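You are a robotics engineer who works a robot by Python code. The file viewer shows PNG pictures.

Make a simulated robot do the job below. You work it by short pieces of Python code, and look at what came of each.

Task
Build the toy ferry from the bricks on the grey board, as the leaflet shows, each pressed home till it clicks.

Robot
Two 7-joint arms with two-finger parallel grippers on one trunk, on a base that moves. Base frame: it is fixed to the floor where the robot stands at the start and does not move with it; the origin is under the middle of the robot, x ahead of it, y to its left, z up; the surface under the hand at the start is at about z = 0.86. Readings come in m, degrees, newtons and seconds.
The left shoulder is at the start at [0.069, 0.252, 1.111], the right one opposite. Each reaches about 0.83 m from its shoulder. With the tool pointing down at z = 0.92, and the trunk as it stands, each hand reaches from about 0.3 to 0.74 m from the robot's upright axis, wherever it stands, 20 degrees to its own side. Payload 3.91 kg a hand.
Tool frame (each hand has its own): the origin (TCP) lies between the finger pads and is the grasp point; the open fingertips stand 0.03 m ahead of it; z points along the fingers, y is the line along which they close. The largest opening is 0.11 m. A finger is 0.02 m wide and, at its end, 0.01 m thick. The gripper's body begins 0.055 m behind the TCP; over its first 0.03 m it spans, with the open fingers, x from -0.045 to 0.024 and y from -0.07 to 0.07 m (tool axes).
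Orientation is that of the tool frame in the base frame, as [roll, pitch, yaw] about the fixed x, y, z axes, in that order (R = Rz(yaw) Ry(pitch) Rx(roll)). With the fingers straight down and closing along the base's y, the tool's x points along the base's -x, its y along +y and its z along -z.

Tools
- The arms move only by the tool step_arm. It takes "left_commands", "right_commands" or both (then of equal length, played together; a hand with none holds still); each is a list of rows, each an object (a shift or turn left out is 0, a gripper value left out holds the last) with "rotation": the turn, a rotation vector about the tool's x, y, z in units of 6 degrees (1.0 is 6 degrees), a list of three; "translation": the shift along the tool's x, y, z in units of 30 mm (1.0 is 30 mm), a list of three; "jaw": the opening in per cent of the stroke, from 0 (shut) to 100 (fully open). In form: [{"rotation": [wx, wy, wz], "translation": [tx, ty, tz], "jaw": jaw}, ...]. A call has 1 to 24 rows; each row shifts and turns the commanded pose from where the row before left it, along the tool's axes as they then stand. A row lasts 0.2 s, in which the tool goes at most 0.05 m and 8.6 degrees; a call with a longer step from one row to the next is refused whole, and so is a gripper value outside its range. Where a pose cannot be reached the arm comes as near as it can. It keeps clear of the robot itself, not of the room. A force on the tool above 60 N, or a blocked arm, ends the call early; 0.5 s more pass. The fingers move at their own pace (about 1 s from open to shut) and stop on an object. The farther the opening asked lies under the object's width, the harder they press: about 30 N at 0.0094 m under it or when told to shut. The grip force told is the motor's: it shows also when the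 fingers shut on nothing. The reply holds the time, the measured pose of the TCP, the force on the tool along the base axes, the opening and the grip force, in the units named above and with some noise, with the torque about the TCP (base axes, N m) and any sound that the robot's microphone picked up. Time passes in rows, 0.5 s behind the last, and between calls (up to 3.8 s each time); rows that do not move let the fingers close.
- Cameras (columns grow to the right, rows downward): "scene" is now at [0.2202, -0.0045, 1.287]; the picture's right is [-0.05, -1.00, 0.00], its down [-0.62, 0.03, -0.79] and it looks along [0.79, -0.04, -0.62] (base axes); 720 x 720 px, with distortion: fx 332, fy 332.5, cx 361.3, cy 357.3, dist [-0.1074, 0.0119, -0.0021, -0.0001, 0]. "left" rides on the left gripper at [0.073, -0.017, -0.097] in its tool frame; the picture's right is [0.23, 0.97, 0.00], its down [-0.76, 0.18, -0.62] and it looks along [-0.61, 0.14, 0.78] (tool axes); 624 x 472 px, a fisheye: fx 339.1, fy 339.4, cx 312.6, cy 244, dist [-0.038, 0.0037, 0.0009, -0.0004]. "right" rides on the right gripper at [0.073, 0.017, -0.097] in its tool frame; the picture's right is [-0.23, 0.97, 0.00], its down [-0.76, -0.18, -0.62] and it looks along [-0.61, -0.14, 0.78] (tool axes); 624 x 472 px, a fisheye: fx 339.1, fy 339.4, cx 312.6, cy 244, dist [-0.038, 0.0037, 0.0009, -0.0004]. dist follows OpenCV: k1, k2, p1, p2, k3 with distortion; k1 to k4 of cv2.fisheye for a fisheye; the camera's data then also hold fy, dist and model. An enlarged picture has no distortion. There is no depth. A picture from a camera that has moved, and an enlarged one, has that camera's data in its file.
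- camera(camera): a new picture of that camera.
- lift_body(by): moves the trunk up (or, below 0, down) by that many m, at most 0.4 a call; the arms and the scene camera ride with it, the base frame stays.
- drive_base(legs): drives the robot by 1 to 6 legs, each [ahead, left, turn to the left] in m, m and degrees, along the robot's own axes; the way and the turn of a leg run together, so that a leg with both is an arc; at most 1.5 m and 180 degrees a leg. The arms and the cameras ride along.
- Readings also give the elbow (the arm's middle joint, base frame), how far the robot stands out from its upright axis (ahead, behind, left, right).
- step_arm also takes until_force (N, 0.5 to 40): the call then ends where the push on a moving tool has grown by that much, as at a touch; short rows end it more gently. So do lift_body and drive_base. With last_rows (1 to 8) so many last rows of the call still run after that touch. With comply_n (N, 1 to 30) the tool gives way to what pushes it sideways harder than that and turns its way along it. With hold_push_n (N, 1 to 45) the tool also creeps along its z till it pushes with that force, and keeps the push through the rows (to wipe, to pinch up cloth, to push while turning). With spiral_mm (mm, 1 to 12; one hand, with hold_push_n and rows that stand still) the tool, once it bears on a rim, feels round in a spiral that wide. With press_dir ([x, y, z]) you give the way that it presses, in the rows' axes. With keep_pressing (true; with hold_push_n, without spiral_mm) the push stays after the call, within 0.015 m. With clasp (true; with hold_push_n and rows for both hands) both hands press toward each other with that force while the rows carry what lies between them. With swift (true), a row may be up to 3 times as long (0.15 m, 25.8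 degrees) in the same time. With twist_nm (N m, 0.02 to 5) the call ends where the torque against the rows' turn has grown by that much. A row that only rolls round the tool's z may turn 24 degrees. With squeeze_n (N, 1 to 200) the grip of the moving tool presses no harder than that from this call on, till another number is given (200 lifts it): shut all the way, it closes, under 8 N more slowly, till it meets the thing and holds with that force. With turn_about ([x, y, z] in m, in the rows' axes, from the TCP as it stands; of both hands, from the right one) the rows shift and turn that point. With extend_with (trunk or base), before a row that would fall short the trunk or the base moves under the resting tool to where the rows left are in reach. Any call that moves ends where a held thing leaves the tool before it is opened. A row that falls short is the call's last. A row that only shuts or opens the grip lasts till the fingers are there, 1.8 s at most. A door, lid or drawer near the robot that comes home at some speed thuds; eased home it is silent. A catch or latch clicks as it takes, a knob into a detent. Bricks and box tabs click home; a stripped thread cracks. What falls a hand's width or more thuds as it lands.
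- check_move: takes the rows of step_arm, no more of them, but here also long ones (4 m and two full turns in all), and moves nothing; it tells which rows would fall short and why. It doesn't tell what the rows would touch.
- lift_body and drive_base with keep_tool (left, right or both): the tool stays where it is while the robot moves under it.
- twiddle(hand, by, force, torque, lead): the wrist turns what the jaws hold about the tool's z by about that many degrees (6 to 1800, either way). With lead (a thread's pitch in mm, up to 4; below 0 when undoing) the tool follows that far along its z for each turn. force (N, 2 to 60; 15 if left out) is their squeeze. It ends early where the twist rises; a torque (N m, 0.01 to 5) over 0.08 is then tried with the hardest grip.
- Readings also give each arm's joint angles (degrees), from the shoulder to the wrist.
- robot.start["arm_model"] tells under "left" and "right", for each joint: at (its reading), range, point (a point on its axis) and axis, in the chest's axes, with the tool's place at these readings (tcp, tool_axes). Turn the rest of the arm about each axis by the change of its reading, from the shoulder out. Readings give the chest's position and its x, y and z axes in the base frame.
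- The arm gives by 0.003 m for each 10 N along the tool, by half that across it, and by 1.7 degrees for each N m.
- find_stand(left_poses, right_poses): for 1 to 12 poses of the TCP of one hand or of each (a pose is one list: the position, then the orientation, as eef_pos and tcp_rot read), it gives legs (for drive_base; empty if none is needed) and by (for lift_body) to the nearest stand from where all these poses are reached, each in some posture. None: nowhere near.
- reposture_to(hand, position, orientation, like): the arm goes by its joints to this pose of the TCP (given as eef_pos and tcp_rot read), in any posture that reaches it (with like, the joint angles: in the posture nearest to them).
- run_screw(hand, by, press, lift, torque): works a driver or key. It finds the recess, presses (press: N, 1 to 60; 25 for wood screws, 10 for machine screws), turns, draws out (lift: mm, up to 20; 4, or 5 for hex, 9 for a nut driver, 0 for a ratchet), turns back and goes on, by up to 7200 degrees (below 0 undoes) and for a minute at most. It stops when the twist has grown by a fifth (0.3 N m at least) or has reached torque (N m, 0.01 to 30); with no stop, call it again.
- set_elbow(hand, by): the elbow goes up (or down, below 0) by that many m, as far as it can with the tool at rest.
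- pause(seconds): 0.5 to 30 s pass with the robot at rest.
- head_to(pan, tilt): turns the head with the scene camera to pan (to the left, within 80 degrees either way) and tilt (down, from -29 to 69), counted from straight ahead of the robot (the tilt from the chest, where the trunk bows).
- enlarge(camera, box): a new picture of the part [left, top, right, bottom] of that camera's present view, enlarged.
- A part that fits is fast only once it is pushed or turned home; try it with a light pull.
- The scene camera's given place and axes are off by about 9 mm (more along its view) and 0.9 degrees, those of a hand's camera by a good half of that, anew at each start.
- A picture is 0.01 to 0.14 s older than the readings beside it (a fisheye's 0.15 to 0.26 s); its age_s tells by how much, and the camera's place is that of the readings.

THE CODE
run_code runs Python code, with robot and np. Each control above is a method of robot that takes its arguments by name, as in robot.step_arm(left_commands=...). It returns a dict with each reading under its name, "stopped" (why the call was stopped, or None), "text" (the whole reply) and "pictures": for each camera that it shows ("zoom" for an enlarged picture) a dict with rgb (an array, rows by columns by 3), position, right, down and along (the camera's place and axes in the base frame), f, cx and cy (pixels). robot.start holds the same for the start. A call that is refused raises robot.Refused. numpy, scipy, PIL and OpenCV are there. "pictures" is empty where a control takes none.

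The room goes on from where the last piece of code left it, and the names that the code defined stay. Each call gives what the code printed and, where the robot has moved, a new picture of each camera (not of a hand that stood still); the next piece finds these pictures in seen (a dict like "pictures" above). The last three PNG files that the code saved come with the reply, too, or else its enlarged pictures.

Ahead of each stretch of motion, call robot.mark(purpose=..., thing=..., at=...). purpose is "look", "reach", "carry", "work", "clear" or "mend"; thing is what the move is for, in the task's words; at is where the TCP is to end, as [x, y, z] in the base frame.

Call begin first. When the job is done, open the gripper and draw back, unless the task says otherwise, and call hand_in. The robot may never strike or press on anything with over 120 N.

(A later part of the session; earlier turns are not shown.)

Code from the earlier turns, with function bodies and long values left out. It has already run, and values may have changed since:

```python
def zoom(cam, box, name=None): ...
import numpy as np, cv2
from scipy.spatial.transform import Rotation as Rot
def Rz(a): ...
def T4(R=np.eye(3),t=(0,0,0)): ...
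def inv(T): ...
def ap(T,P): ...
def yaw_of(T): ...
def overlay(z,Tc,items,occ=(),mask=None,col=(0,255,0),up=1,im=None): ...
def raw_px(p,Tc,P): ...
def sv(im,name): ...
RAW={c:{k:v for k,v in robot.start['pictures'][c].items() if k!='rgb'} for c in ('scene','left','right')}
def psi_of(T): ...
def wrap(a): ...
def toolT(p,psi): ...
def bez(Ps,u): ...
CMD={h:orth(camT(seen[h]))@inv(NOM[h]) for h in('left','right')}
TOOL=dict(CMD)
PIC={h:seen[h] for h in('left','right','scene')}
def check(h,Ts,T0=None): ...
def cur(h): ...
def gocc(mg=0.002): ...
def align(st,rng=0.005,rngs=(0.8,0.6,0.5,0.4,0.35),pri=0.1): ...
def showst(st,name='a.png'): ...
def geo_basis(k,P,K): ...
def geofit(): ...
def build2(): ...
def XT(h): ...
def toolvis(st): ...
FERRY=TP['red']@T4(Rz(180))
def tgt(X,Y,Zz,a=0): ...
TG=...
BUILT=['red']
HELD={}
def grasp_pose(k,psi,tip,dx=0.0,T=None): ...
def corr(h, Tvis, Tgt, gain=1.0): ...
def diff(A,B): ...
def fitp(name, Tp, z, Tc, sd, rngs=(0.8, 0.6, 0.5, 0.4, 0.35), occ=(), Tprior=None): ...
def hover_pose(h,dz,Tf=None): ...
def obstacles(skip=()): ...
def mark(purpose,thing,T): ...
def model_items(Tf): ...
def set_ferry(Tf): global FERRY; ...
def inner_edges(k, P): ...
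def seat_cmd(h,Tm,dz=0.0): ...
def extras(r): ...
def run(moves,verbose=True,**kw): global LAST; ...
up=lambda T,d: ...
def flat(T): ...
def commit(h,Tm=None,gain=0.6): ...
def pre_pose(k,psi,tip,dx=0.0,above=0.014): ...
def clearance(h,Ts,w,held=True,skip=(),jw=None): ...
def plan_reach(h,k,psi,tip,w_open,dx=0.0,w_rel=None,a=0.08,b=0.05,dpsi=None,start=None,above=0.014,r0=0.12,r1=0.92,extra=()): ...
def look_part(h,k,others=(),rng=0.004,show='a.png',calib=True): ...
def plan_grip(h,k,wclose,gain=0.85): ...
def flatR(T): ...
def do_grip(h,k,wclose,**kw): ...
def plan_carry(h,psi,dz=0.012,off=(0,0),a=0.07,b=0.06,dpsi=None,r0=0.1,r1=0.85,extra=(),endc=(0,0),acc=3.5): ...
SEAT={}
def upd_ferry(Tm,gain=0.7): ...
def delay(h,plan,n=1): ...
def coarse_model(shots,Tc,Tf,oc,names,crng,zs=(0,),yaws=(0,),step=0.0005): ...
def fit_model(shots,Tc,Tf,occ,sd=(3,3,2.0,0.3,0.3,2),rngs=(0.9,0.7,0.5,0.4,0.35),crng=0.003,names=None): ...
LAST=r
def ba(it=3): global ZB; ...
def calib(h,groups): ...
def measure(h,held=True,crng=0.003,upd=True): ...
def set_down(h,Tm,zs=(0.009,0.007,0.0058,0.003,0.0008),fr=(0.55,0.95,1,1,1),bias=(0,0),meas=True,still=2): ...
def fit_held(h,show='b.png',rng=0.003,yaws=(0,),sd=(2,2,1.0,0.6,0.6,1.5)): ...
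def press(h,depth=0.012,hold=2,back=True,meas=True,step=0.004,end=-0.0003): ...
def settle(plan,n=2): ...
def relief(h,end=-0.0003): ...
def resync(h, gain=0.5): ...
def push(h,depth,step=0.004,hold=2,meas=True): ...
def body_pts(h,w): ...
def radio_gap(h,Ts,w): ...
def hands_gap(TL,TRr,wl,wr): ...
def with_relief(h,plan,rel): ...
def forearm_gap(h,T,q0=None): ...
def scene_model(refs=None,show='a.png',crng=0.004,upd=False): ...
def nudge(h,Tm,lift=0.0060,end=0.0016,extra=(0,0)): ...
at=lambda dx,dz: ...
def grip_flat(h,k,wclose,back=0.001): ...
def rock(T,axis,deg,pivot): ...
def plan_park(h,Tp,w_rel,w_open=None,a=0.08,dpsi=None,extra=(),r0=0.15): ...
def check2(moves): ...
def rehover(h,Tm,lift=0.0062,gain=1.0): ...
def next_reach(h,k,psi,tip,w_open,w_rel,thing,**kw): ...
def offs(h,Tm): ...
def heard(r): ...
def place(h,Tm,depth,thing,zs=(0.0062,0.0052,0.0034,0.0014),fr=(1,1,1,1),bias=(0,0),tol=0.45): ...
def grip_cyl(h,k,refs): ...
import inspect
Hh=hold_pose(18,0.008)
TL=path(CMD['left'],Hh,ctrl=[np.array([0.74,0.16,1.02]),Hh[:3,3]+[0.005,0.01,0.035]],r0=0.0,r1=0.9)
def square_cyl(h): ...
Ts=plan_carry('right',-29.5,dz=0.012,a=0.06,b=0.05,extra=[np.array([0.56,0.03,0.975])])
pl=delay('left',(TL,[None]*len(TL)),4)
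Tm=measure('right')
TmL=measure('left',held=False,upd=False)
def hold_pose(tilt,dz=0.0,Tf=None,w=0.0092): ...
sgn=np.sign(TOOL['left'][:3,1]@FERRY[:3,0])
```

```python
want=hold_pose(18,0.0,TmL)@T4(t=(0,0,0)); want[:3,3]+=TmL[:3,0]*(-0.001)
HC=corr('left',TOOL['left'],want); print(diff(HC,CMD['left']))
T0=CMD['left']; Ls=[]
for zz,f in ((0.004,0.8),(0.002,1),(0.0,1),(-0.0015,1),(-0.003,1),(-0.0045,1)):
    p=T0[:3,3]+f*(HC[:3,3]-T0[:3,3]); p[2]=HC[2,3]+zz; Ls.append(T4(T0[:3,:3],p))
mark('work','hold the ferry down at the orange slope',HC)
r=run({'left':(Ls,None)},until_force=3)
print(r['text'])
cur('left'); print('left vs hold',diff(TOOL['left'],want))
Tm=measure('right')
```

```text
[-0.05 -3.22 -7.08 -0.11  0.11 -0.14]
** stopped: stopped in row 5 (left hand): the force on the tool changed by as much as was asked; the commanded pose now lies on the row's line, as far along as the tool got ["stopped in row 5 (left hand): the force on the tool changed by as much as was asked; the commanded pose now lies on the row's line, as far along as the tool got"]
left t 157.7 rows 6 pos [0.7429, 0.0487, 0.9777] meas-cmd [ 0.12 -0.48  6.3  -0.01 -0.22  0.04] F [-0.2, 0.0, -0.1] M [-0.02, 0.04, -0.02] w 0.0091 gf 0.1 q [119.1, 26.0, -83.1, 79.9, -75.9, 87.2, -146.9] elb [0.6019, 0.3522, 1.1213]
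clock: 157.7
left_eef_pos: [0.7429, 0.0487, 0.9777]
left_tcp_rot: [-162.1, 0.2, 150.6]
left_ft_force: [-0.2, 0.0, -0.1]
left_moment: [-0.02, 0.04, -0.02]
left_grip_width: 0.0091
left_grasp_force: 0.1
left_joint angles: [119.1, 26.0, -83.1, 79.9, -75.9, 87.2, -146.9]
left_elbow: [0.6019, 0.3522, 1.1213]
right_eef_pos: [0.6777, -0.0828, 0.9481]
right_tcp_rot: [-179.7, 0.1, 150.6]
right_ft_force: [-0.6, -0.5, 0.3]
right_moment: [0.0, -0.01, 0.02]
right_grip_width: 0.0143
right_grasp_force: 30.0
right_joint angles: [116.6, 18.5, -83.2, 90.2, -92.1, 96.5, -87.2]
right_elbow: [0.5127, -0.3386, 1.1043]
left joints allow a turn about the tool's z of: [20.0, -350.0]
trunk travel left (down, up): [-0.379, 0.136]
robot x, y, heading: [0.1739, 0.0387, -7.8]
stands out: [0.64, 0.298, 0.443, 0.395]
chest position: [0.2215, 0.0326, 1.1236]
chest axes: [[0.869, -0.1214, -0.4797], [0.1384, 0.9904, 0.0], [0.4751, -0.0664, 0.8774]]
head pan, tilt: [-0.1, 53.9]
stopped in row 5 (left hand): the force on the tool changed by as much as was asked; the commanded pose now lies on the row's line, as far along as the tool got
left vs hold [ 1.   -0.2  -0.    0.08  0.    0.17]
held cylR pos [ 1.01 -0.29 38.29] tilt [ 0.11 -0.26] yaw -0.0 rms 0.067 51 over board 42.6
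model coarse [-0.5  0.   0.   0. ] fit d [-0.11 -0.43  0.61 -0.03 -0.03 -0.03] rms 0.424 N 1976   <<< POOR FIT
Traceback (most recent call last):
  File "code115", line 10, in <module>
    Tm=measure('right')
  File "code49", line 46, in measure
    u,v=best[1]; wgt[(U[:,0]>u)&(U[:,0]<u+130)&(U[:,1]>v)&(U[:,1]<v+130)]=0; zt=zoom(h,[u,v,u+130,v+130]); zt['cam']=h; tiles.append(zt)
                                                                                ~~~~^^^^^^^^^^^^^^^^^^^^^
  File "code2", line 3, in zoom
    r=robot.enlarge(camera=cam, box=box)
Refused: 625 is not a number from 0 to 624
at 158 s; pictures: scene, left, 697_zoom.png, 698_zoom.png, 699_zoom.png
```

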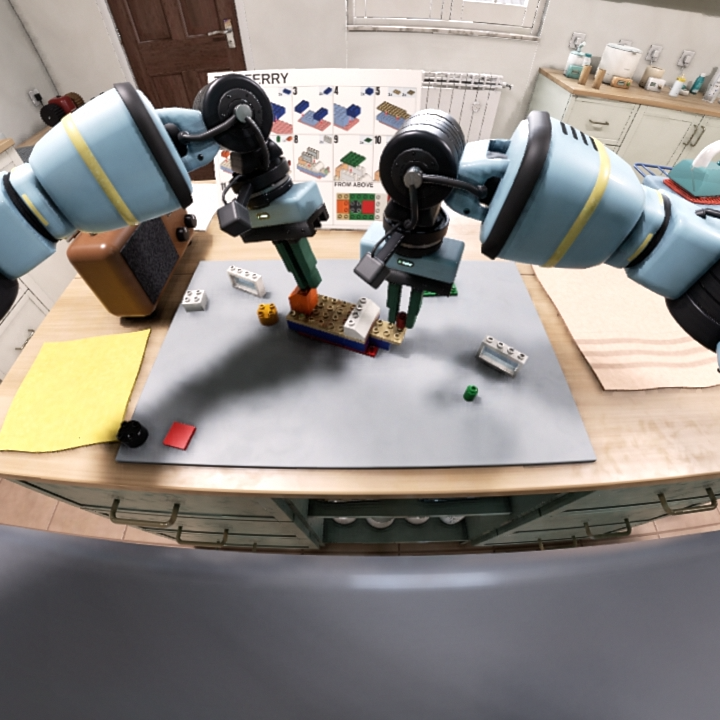

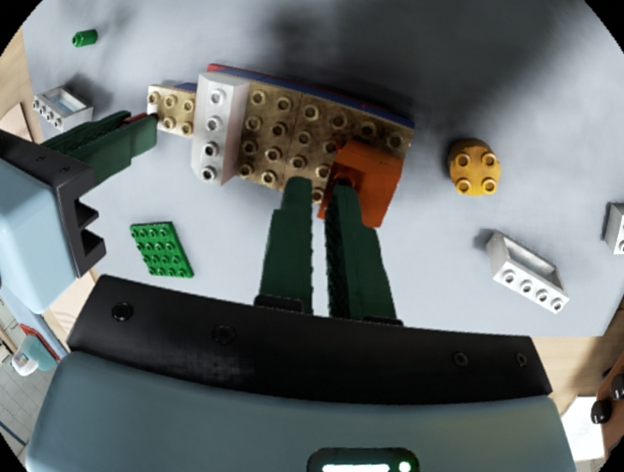

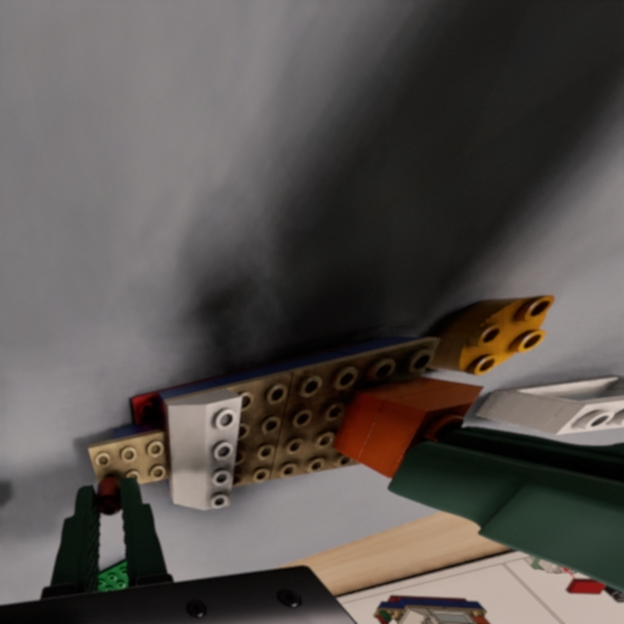

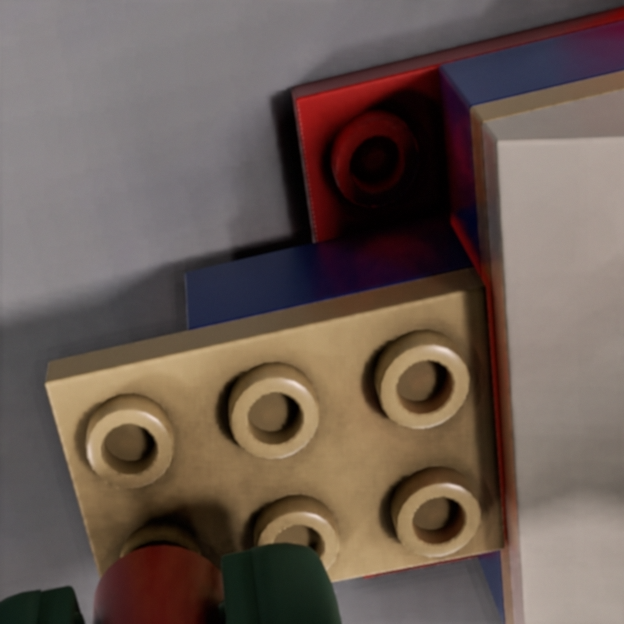

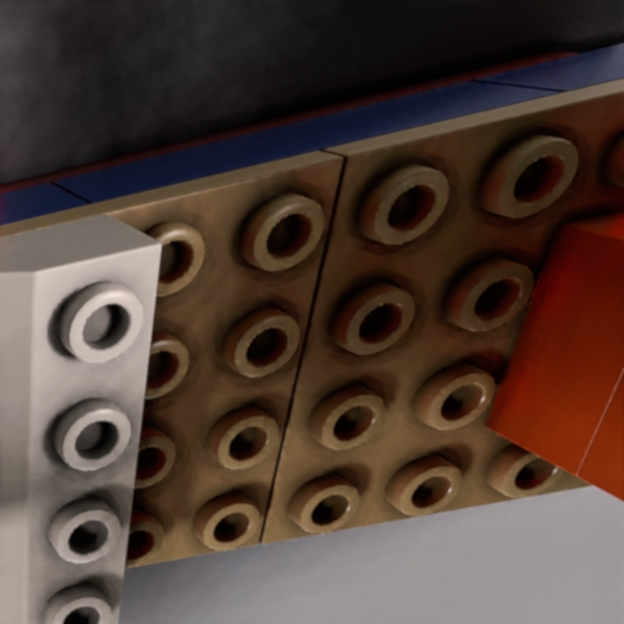

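```python
src=inspect.getsource(measure).replace('for u in range(0,500,15):','for u in list(range(0,490,15))+[494]:').replace("sd=(1,1,0.7,0.5,0.5,1)","sd=(1,1,0.05 if MOD[HELD[h][0]]['nx']==1 else 0.7,0.5,0.5,1)")
exec(src)
MSRC=src
CMD['left']=T4(HC[:3,:3],HC[:3,3]+[0,0,0.0005])
k,H=HELD['right']; H[2,3]=0.0380; HELD['right']=(k,H)
Tm=measure('right')
```

```text
held cylR pos [ 1.16 -0.22 38.  ] tilt [ 0.13 -0.27] yaw 0.0 rms 0.072 52 over board 42.9
model coarse [-0.5  0.   0.   0. ] fit d [-0.1  -0.43  0.58 -0.05 -0.05 -0.04] rms 0.42 N 1971   <<< POOR FIT
model coarse [0. 0. 0. 0.] fit d [0.05 0.04 0.29 0.16 0.14 0.08] rms 0.08 N 2175 
>> held vs seat (ferry axes): mm [-0.14  0.41 10.11] tilt [-0.04  0.01] yaw -0.03 | tool-cmd [-0.32  0.5  -1.12 -0.18  0.12 -0.  ]
at 158 s; pictures: a.png
```

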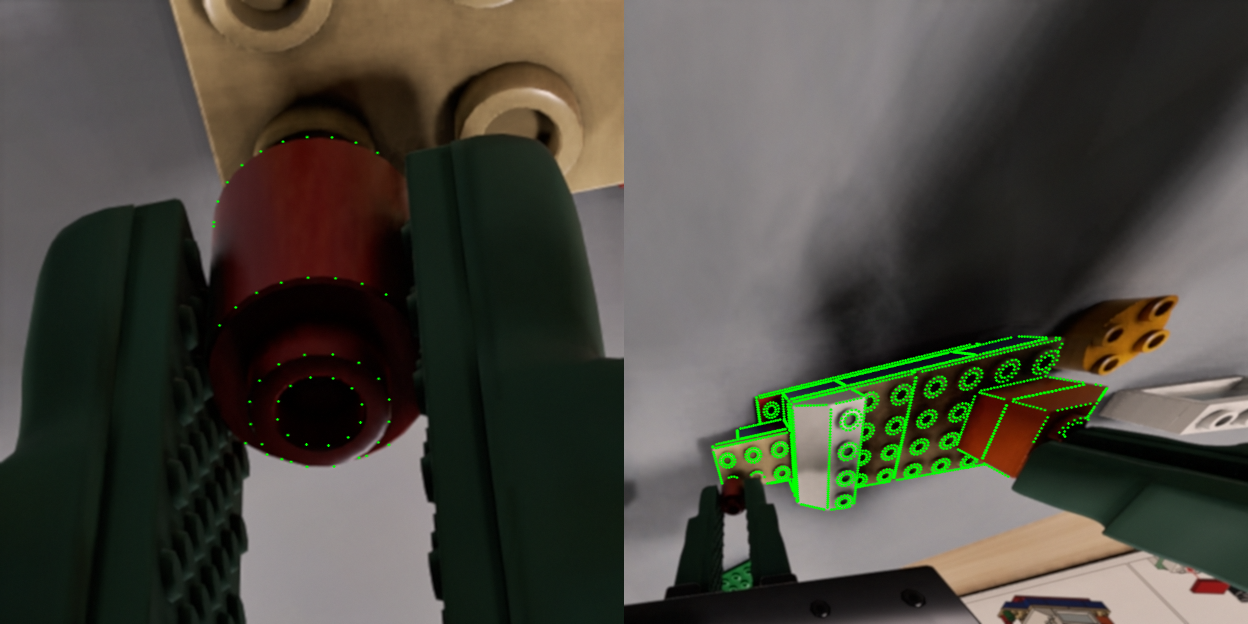

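```python
def set_down2(h,Tm,zs,fr,other=None,bias=(0,0),still=2):
    S=seat_cmd(h,Tm); S[:3,3]+=FERRY[:3,:2]@np.array(bias); T0=CMD[h]; Ts=[]
    rv=Rot.from_matrix(T0[:3,:3].T@S[:3,:3]).as_rotvec()
    for z_,f in zip(zs,fr):
        p=T0[:3,3]+f*(S[:3,3]-T0[:3,3]); p[2]=S[2,3]+z_; Ts.append(T4(T0[:3,:3]@Rot.from_rotvec(rv*min(1,f*1.3)).as_matrix(),p))
    SEAT[h]=S; mv={h:(Ts+[Ts[-1]]*still,None)}
    if other: mv.update(other)
    r=run(mv); print('mean',r.get('left_mean force'),r.get('right_mean force'))
    return measure(h)
resync('right',0.5)
mark('carry','red round brick (port lamp)',seat_cmd('right',Tm))
L0=CMD['left']
Tm=set_down2('right',Tm,(0.0075,0.0060,0.0052,0.0036,0.0020),(1,1,1,1,1),other={'left':([up(L0,-0.0013),up(L0,-0.0026)],None)})
```

```text
right t 159.1 rows 7 pos [0.678, -0.0807, 0.9412] meas-cmd [-0.04 -0.1   0.37 -0.23 -0.06 -0.01] F [0.0, 0.3, 0.5] M [-0.02, 0.0, -0.01] w 0.0143 gf 30.3 q [115.9, 18.6, -83.6, 90.4, -92.8, 95.8, -87.2] elb [0.5132, -0.3376, 1.1001]
left t 159.1 rows 7 pos [0.7426, 0.0489, 0.9774] meas-cmd [-0.18 -0.28  3.6   0.05 -0.42  0.08] F [-0.9, 1.0, 3.8] M [0.01, 0.06, 0.0] w 0.0087 gf 0.1 q [119.1, 25.8, -83.0, 79.5, -75.9, 87.3, -147.2] elb [0.5975, 0.356, 1.1202]
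mean [-1.23, 0.18, 4.24] [0.5, 0.42, 0.66]
held cylR pos [ 1.21 -0.22 38.  ] tilt [ 0.11 -0.37] yaw -0.0 rms 0.074 51 over board 35.7
model coarse [ 0.   0.   0.  -0.8] fit d [ 0.4   0.02  0.46  0.12  0.05 -0.55] rms 0.389 N 1916   <<< POOR FIT
model coarse [0. 0. 0. 0.] fit d [-0.1   0.08  0.52  0.03  0.04  0.07] rms 0.089 N 2385 
>> held vs seat (ferry axes): mm [0.13 0.06 2.89] tilt [ 0.09 -0.02] yaw 0.42 | tool-cmd [-0.7   0.8   0.61 -0.15  0.05 -0.09]
at 159 s; pictures: scene, right, a.png
```

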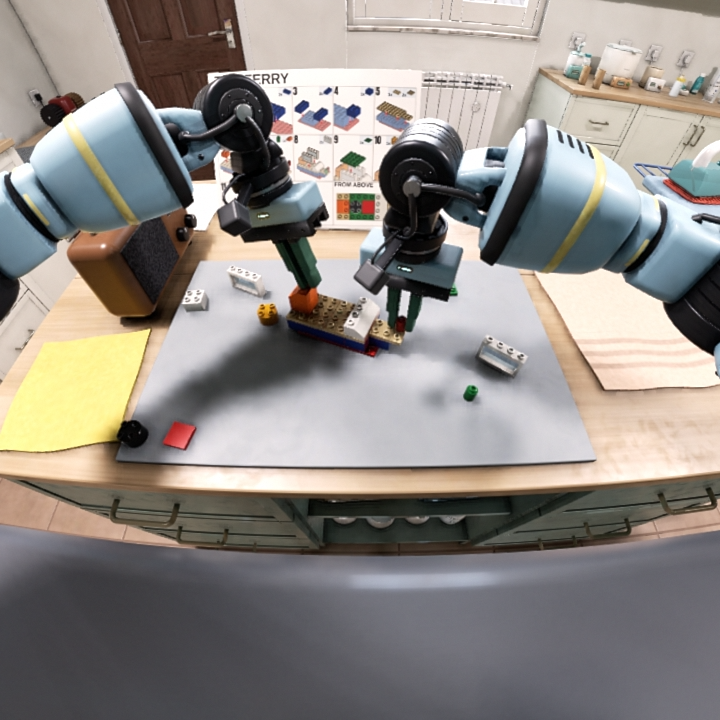

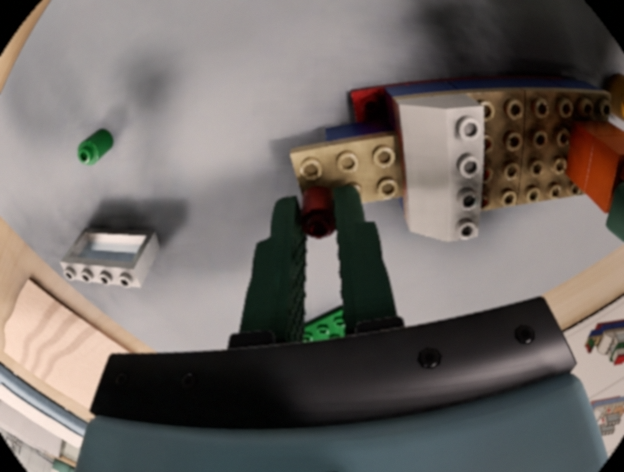

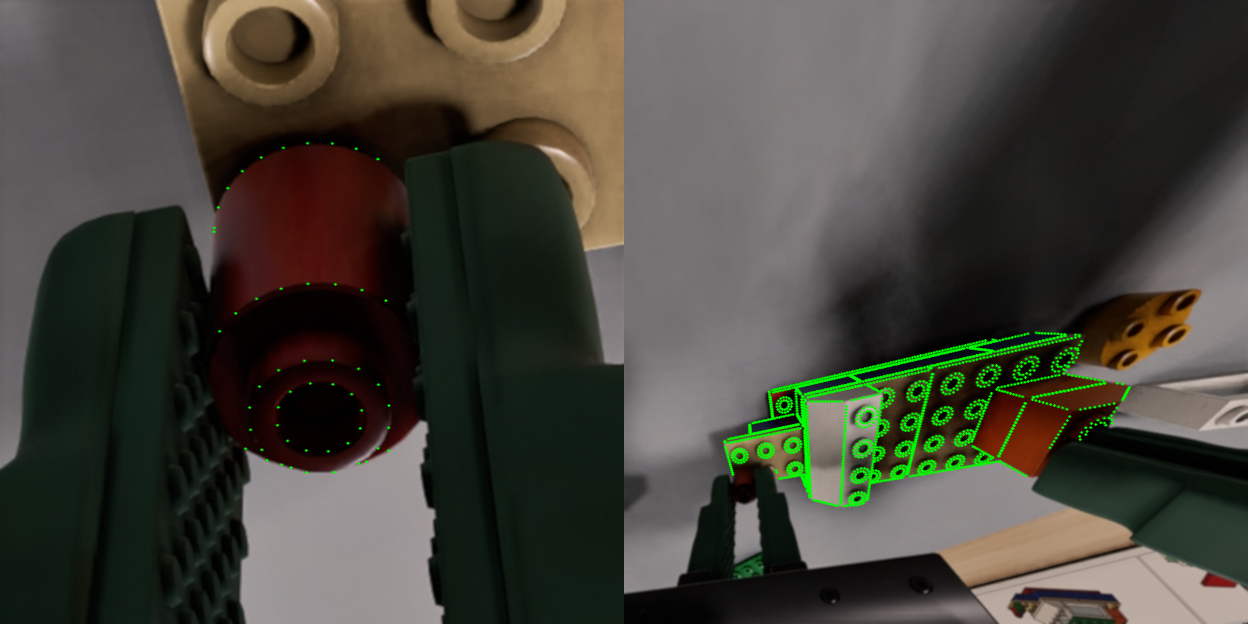

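```python
mark('work','red round brick (port lamp)',SEAT['right'])
Tm=push('right',0.0026,step=0.0025)
print(LAST['left_ft_force'],LAST.get('left_mean force'))
```

```text
** stopped: None ['heard: pop']
right t 160.0 rows 4 pos [0.6781, -0.0813, 0.9386] meas-cmd [ 0.06 -0.7   2.37 -0.44  0.17  0.09] F [-2.3, -2.7, 4.2] M [-0.06, 0.07, 0.0] w 0.0143 gf 30.4 q [115.7, 18.5, -83.8, 90.1, -92.9, 95.8, -87.3] elb [0.5161, -0.3404, 1.1013]
mean force [-1.03, -2.3, 4.09]
held cylR pos [ 1.22 -0.17 38.01] tilt [ 0.1  -0.48] yaw -0.0 rms 0.082 52 over board 33.3
model coarse [-0.5  0.5  1.5  0. ] fit d [-0.13  0.48  1.71  0.19  0.   -0.17] rms 0.39 N 1914   <<< POOR FIT
model coarse [0. 0. 0. 0.] fit d [-0.53  0.32 -0.28  0.02  0.15  0.09] rms 0.083 N 2173 
>> held vs seat (ferry axes): mm [0.93 0.05 0.08] tilt [-0.11  0.06] yaw 0.37 | tool-cmd [ 0.14  0.42  2.77 -0.36  0.18 -0.03]
[0.1, 0.0, 3.2] [0.48, 0.69, 3.8]
at 160 s; pictures: scene, a.png
```

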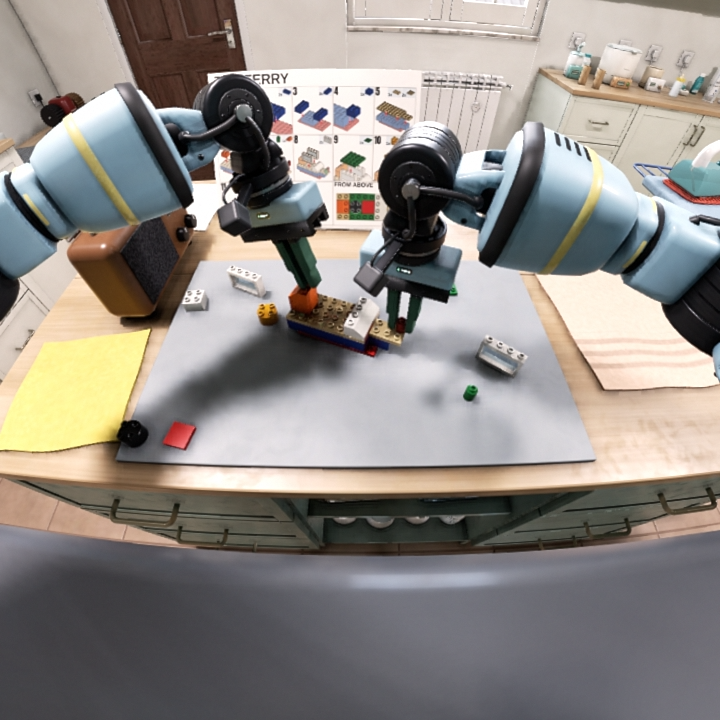

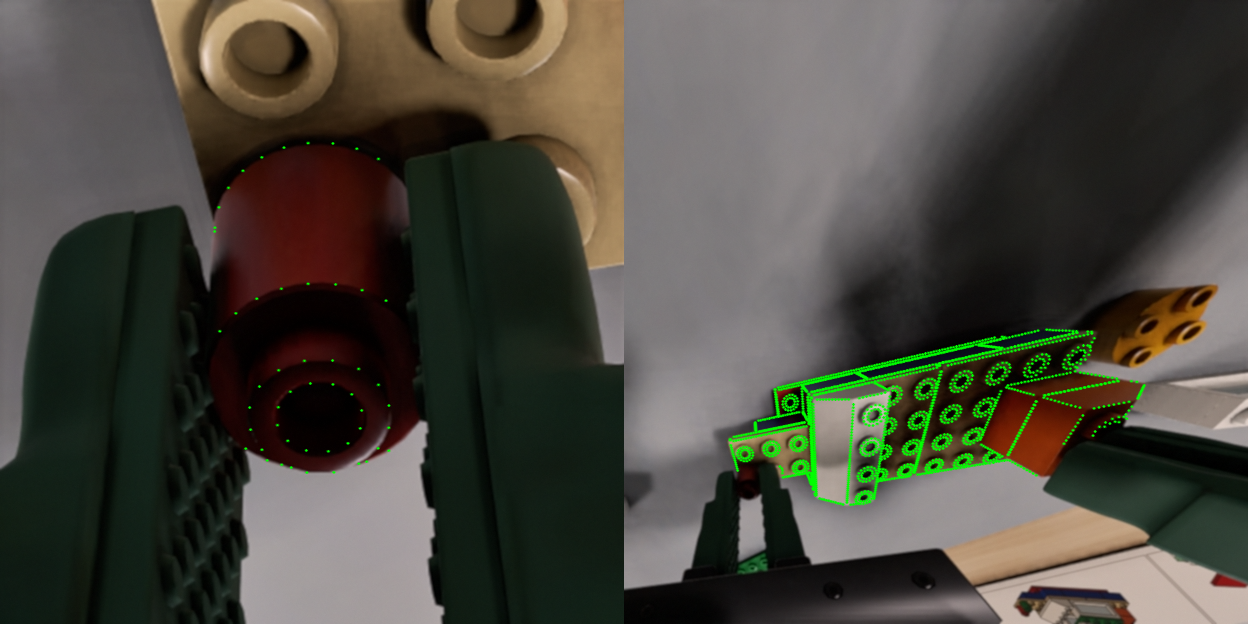

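```python
print(LAST['text'][-300:])
sv(zoom('scene',[350,305,420,365])['rgb'],'a.png'); sv(zoom('right',[280,70,440,230])['rgb'],'b.png'); sv(zoom('left',[130,50,250,170])['rgb'],'c.png')
```

```text
travel left (down, up): [-0.379, 0.136]
robot x, y, heading: [0.1739, 0.0387, -7.8]
stands out: [0.641, 0.299, 0.442, 0.394]
chest position: [0.2212, 0.0327, 1.1233]
chest axes: [[0.8693, -0.1214, -0.4791], [0.1384, 0.9904, 0.0002], [0.4745, -0.0665, 0.8777]]
head pan, tilt: [-0.1, 53.9]
heard: pop
at 160 s; pictures: a.png, b.png, c.png
```

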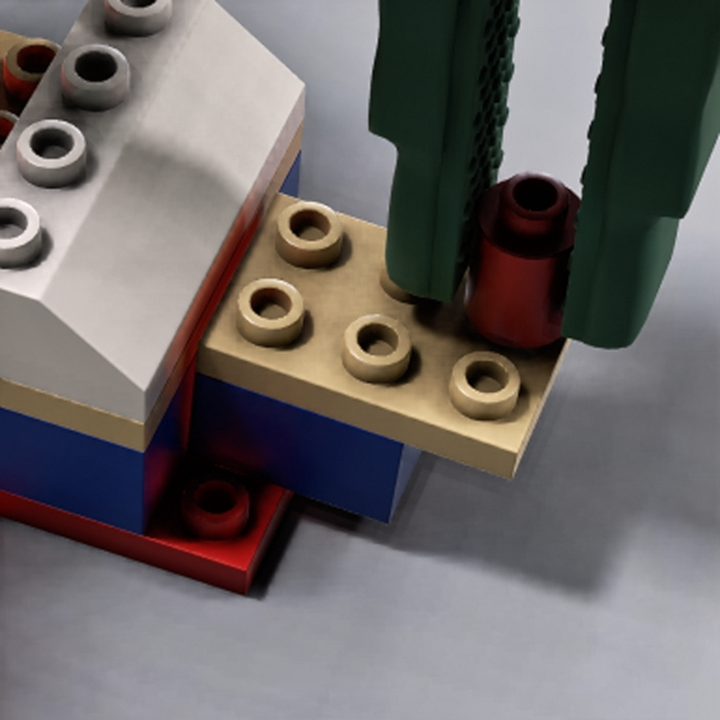

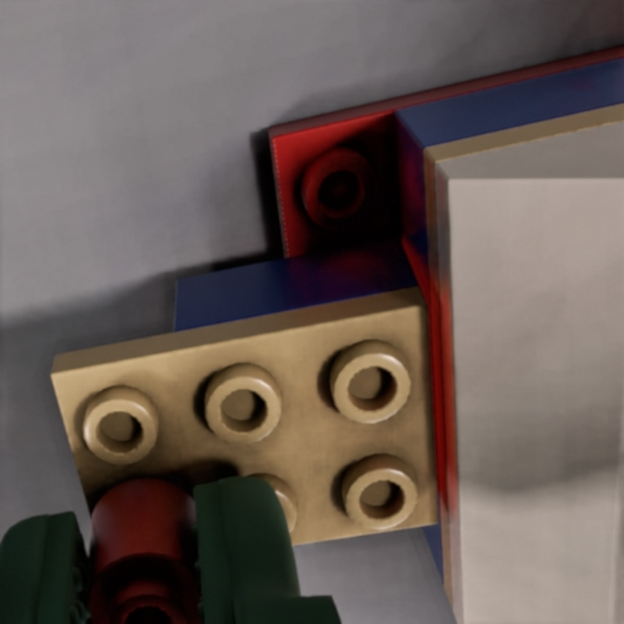

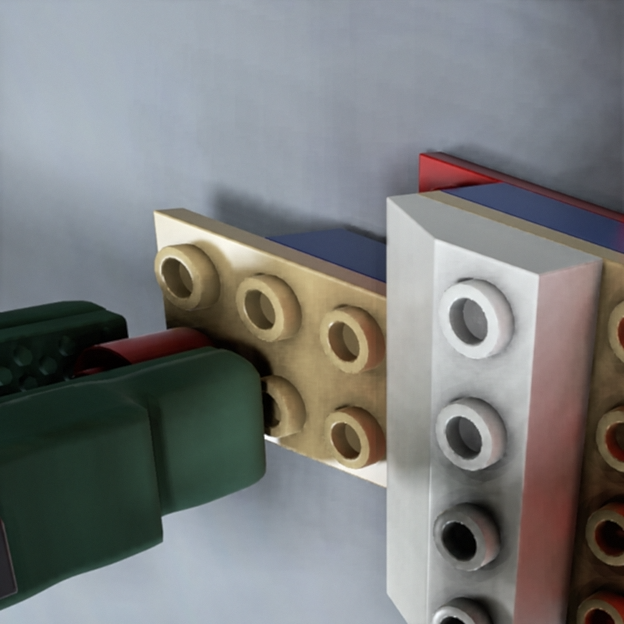

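```python
Tc=cur('right'); occ=gocc(0.0015)+[(HELD[q][0],TOOL[q]@HELD[q][1]) for q in HELD]
tiles=[]
for b in ([280,80,410,210],[380,80,510,210],[470,80,600,210]):
    z=zoom('right',b); z['cam']='right'; tiles.append(z)
hull=[k for k in BUILT if k not in('blue22','tan23')]
Th,_,_=fit_model(tiles,Tc,Tm,occ,crng=0,rngs=(0.8,0.6,0.4,0.35),sd=(3,3,2,0.3,0.3,2),names=hull)
Tb,oc,_=fit_model(tiles[:1],Tc,Th,occ,crng=0,rngs=(1.2,1.0,0.8,0.6,0.4,0.35),sd=(3,3,3,3,3,2),names=['blue22','tan23'])
E=inv(Th)@Tb; print('bow rot',np.degrees(Rot.from_matrix(E[:3,:3]).as_rotvec()).round(2))
for p in ([56,0,6.4],[64,0,6.4],[56,0,32],[88,8,32]): print(p,(ap(E,np.array(p)/1000)*1000-p).round(2))
print('lamp vs bow seat',offs('right',Tb).round(2))
sv(overlay(tiles[0],Tc,[(k,Tb@TG[k]) for k in('blue22','tan23')],oc),'a.png')
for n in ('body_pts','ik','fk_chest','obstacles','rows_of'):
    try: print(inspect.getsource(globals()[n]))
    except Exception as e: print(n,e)
print(robot.start['arm_model']['left'])
```

```text
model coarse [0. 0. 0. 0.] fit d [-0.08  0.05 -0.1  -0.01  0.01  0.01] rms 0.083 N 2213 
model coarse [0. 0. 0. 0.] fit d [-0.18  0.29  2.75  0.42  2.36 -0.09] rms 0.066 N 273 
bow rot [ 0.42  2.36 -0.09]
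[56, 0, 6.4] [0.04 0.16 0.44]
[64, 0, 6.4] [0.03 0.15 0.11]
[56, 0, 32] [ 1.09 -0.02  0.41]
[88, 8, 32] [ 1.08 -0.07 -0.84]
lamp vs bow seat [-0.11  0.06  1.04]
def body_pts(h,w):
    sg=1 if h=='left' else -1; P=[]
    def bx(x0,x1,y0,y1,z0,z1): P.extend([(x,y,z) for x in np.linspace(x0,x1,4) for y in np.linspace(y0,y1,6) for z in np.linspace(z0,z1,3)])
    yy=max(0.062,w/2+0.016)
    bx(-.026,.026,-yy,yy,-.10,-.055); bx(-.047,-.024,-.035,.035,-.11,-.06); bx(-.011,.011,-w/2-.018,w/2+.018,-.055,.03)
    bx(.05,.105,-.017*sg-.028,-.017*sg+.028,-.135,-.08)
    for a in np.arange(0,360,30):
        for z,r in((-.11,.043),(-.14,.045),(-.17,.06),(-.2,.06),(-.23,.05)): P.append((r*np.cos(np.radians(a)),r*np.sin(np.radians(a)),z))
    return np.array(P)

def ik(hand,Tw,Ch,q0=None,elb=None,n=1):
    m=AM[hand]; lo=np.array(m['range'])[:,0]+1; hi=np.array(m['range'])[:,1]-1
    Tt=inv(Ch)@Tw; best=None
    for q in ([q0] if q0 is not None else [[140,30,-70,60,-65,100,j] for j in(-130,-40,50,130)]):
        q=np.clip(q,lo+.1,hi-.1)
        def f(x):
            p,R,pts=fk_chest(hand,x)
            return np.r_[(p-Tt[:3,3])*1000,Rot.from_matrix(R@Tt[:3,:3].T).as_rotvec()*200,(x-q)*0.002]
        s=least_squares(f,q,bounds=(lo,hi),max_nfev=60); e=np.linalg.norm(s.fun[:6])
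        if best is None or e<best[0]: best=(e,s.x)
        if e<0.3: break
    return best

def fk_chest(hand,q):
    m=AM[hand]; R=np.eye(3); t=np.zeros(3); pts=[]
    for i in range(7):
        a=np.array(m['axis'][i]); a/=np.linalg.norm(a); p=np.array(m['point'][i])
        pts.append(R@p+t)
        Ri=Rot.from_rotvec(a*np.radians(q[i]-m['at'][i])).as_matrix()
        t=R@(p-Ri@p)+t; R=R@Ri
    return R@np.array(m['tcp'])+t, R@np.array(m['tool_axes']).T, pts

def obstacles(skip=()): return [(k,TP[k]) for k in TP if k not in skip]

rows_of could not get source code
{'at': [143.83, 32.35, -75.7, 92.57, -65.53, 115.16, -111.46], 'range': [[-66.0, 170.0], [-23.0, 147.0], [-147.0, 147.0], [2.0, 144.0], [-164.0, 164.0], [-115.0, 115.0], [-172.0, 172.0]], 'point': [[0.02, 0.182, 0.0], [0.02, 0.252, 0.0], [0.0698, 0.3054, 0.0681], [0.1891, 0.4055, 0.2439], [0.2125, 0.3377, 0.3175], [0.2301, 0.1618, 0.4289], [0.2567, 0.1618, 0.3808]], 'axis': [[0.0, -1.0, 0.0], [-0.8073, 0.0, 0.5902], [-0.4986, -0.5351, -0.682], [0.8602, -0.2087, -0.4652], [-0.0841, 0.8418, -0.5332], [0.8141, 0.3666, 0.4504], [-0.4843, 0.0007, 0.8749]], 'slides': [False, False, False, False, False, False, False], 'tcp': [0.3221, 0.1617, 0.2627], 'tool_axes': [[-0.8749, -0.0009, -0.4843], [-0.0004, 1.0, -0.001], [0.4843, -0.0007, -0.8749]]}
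at 160 s; pictures: a.png
```

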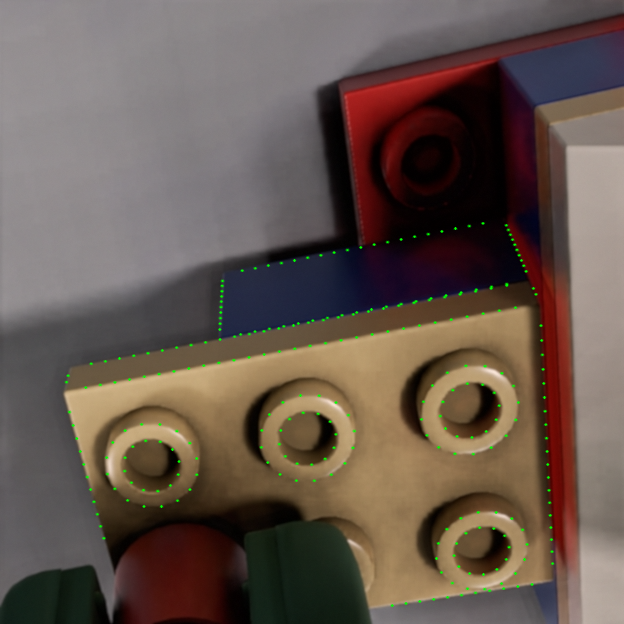

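```python
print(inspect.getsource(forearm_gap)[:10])
def boxes(h,w):
    sg=1 if h=='left' else -1
    B=[(-.026,.026,-.064,.064,-.10,-.055),(-.047,-.024,-.035,.035,-.11,-.06),(.05,.105,-.017*sg-.028,-.017*sg+.028,-.135,-.08),(.02,.06,-.017*sg-.015,-.017*sg+.015,-.15,-.10),
       (-.045,.045,-.045,.045,-.16,-.10),(-.055,.055,-.055,.055,-.25,-.16)]
    for s in(1,-1):
        for (t,z0,z1,hw) in((.0105,.010,.032,.0113),(.017,-.055,.010,.0125)):
            B.append((-hw,hw,min(s*w/2,s*(w/2+t)),max(s*w/2,s*(w/2+t)),z0,z1))
    return np.array(B)
def bpts(B,step=0.008):
    P=[]
    for x0,x1,y0,y1,z0,z1 in B:
        ax=[np.linspace(a,b,max(2,int(np.ceil((b-a)/step))+1)) for a,b in((x0,x1),(y0,y1),(z0,z1))]
        G=np.stack(np.meshgrid(*ax,indexing='ij'),-1); m=np.zeros(G.shape[:3],bool); m[[0,-1]]=True; m[:,[0,-1]]=True; m[:,:,[0,-1]]=True
        P.append(G[m])
    return np.vstack(P)
def bdist(P,B):
    lo=B[:,[0,2,4]]; hi=B[:,[1,3,5]]
    D=np.maximum(lo[None]-P[:,None],P[:,None]-hi[None]); out=np.linalg.norm(np.maximum(D,0),axis=2)+np.minimum(D.max(2),0)
    return out.min()
FB=np.array([(-80,48,-32,32,0,36.3),(16,32,-32,32,0,55.5),(32,36,-32,32,0,49),(36,40,-32,32,0,45.5),(40,44,-32,32,0,41.5),(44,48,-32,32,0,37.5),(-64,-48,-16,16,0,74.7),(-80,-64,-16,16,0,68),(-500,500,-500,500,-50,0)])/1000
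def lean_pose(phi,th,rho,c,w):
    # ferry frame; body displaced toward azimuth phi by th; lowest fingertip point set on c
    d=np.array([np.cos(np.radians(phi)),np.sin(np.radians(phi)),0]); ax=np.cross([0,0,1],d)
    R=Rot.from_rotvec(ax*np.radians(th)).as_matrix()@toolT([0,0,0],rho)[:3,:3]
    tipP=np.array([(x,y,0.032) for x in(-.009,.009) for y in(-(w/2+.007),w/2+.007)]); W=tipP@R.T; wt=np.exp(-(W[:,2]-W[:,2].min())/0.001); e=(W*wt[:,None]).sum(0)/wt.sum(); e[2]=W[:,2].min()
    return T4(R,np.array(c)-e)
BL=boxes('left',0.0); PL=bpts(BL,0.012); BR=boxes('right',0.0143)
Rf=inv(Th)@TOOL['right']; print(Rf.round(3))
Rg=T4(t=(0,-0.0185,0))@Rf
res=[]
for phi in range(90,290,15):
    for th in (25,30,35,40,45,50,55,60):
        for rho in range(-180,180,15):
            T=lean_pose(phi,th,rho,(0.056,0,0.0363),0.0); P=ap(T,PL)
            g2=bdist(P,FB)
            if g2<0.0005: continue
            g=min(bdist(ap(inv(Rf),P),BR),9); gg=bdist(ap(inv(Rg),P),BR)
            res.append((round(g*1000,1),round(gg*1000,1),round(g2*1000,1),phi,th,rho))
res.sort(reverse=True); print(len(res)); 
for r_ in res[:40]: print(r_)
```

```text
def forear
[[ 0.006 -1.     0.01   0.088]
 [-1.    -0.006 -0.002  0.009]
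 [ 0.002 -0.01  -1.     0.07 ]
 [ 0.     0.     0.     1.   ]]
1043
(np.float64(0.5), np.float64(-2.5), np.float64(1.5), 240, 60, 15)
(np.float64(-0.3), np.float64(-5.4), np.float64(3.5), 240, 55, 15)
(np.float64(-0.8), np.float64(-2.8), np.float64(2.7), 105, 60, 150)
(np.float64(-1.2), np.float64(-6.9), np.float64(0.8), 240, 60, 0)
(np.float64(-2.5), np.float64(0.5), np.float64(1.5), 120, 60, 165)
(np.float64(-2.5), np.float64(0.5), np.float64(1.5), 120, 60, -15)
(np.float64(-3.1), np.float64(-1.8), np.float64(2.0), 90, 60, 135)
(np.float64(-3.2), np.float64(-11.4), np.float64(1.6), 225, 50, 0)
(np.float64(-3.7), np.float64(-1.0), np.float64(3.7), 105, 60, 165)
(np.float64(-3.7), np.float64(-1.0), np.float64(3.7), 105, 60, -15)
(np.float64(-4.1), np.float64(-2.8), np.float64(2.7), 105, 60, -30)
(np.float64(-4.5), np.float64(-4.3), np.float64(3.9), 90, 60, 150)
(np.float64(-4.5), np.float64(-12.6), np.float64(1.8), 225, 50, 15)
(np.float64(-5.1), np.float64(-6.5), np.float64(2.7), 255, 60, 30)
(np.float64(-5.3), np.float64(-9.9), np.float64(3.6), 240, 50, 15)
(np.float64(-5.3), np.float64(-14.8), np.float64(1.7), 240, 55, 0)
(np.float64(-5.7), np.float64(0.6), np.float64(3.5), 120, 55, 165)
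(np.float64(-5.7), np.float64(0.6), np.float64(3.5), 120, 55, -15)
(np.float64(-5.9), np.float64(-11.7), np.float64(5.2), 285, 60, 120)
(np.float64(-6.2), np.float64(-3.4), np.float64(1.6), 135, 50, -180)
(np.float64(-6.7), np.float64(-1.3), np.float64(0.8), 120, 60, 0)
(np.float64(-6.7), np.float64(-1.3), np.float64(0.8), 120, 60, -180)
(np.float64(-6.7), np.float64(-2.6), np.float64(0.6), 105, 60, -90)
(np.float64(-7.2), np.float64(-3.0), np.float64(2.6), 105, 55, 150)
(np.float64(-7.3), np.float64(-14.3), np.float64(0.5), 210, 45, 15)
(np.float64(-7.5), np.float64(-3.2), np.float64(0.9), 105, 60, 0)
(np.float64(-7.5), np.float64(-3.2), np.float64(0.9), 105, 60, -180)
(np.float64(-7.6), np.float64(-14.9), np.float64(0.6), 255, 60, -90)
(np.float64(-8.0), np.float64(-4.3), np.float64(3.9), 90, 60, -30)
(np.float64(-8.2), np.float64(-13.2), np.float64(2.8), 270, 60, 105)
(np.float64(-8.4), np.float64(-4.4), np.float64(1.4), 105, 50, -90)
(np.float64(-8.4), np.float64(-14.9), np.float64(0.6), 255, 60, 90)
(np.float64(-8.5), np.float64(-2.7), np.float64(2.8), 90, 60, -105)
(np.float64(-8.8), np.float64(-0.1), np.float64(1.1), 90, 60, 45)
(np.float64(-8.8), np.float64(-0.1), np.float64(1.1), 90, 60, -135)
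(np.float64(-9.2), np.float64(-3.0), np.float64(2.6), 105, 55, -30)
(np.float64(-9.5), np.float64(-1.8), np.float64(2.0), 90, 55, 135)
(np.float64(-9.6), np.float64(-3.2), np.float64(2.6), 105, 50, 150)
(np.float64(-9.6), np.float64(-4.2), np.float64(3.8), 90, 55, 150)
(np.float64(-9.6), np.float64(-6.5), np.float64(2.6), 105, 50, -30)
at 160 s; pictures: none, as the robot has not moved
```

```python
upd_ferry(Th,1.0)
def fF(h):
    f=np.array(LAST.get(h+'_mean force') or LAST[h+'_ft_force']); return (FERRY[:3,:3].T@f).round(2)
def aft(T,d,dz=0.0,dy=0.0): return T4(t=FERRY[:3,:3]@np.array([-d,dy,dz]))@T
def bow_state(show=True):
    ims=[fit_held('right',show=None,rng=0.0016,sd=(1,1,0.05,0.5,0.5,1))] if 'right' in HELD else []
    Tc=cur('right'); occ=gocc(0.0015)+[(HELD[q][0],TOOL[q]@HELD[q][1]) for q in HELD]; tiles=[]
    for X in (70,15,-30):
        c=raw_px(RAW['right'],Tc,ap(FERRY,[X/1000,-0.004,0.03])).ravel(); u=int(np.clip(c[0]-65,0,494)); v=int(np.clip(c[1]-65,0,342))
        z=zoom('right',[u,v,u+130,v+130]); z['cam']='right'; tiles.append(z)
    hull=[k for k in BUILT if k not in('blue22','tan23','cylR','cylG')]
    Th,_,_=fit_model(tiles,Tc,FERRY,occ,crng=0.002,rngs=(0.9,0.7,0.5,0.4,0.35),sd=(3,3,2,0.3,0.3,2),names=hull)
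    Tb,oc,_=fit_model(tiles[:1],Tc,Th,occ,crng=0,rngs=(1.2,1.0,0.8,0.6,0.4,0.35),sd=(3,3,3,3,3,2),names=['blue22','tan23'])
    E=inv(Th)@Tb; print('bow rot',np.degrees(Rot.from_matrix(E[:3,:3]).as_rotvec()).round(2),'root',(ap(E,[.056,0,.0064])*1000-[56,0,6.4]).round(2),'deck',(ap(E,[.072,0,.032])*1000-[72,0,32]).round(2))
    if 'right' in HELD: print('lamp vs bow seat',offs('right',Tb).round(2),'vs hull',offs('right',Th).round(2))
    ims.append(overlay(tiles[0],Tc,[(k,Tb@TG[k]) for k in('blue22','tan23')],oc)); sv(np.hstack(ims),'a.png'); upd_ferry(Th,0.7)
    return Th,Tb
R0=CMD['right']; L1=CMD['left']
mark('mend','bow brick that popped off the keel',aft(SEAT['right'],0.001))
r=run({'left':([up(L1,-0.0025),up(L1,-0.005)]+[up(L1,-0.005)]*5,None),'right':([R0,aft(R0,0.0006),aft(R0,0.0012),aft(R0,0.0018)]+[aft(R0,0.0018)]*3,None)})
print('L',fF('left'),'R',fF('right'))
Th,Tb=bow_state()
```

```text
left t 161.5 rows 7 pos [0.7425, 0.0489, 0.9771] meas-cmd [-0.28 -0.28  8.3   0.21 -0.74  0.38] F [-1.0, 2.8, 14.4] M [0.16, -0.05, -0.01] w 0.0085 gf 0.0 q [119.0, 25.9, -83.0, 79.6, -76.2, 87.1, -147.2] elb [0.5975, 0.356, 1.1202]
right t 161.5 rows 7 pos [0.6781, -0.0811, 0.9383] meas-cmd [-0.83 -2.06  2.07 -0.72  0.09  0.09] F [-1.7, -4.1, 3.7] M [-0.11, 0.06, 0.02] w 0.0143 gf 30.5 q [115.7, 18.3, -83.9, 90.0, -93.0, 95.8, -87.3] elb [0.5142, -0.3404, 1.105]
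L [-2.67 -1.41 14.72] R [4.03 0.76 4.08]
held cylR pos [ 1.2  -0.14 38.01] tilt [ 0.11 -0.48] yaw -0.0 rms 0.071 50 over board 32.4
model coarse [1.5 0.  1.5 0. ] fit d [ 1.12  0.4   0.81  0.13  0.02 -0.04] rms 0.086 N 2248 
model coarse [0. 0. 0. 0.] fit d [-0.29  0.29  2.64  0.44  2.49 -0.  ] rms 0.069 N 270 
bow rot [ 0.44  2.49 -0.  ] root [-0.06  0.24  0.2 ] deck [ 1.04  0.05 -0.52]
lamp vs bow seat [-0.19  0.    0.74] vs hull [ 0.86  0.05 -0.4 ]
at 162 s; pictures: scene, a.png
```

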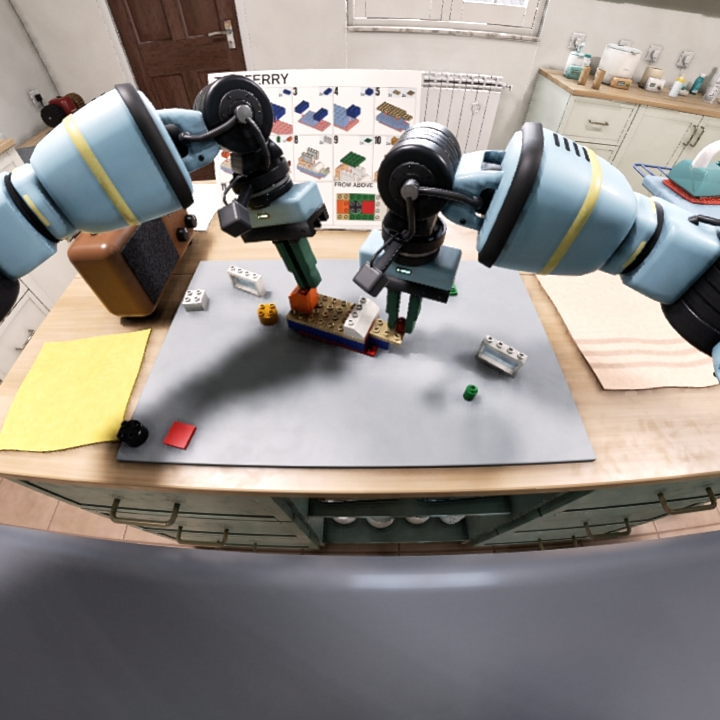

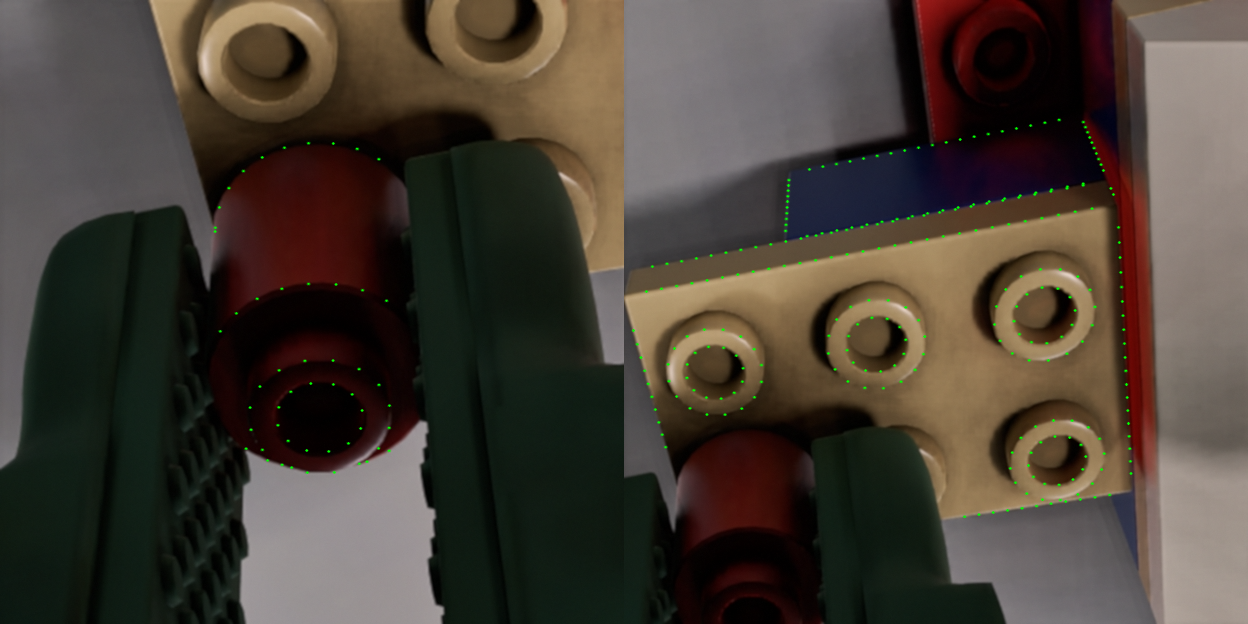

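```python
R1=CMD['right']
r=run({'right':([aft(R1,0.0009),aft(R1,0.0018),aft(R1,0.0026)]+[aft(R1,0.0026)]*3,None)})
print('L',fF('left'),'R',fF('right'))
Th,Tb=bow_state()
```

```text
** stopped: None ['heard: click, click']
right t 162.8 rows 6 pos [0.6788, -0.08, 0.9383] meas-cmd [-1.42 -3.22  2.07 -0.84  0.28  0.09] F [-2.4, -5.6, 3.1] M [-0.15, 0.12, 0.02] w 0.0143 gf 30.2 q [115.7, 18.0, -83.9, 89.5, -93.0, 96.0, -87.3] elb [0.5187, -0.3345, 1.1007]
L [-3.18 -1.11 14.15] R [5.86 0.63 4.77]
held cylR pos [ 1.33 -0.27 38.01] tilt [-0.17 -0.32] yaw -0.0 rms 0.071 52 over board 32.2
model coarse [0. 0. 0. 0.] fit d [-0.06 -0.21  0.44  0.13  0.08 -0.08] rms 0.082 N 2242 
model coarse [0. 0. 0. 0.] fit d [-0.2  -0.04 -0.02  0.6   0.13  0.46] rms 0.067 N 270 
bow rot [0.6  0.13 0.46] root [-0.18  0.34 -0.14] deck [-0.13  0.2  -0.18]
lamp vs bow seat [-0.2  -0.26  0.03] vs hull [-0.39  0.07 -0.1 ]
at 163 s; pictures: scene, a.png
```

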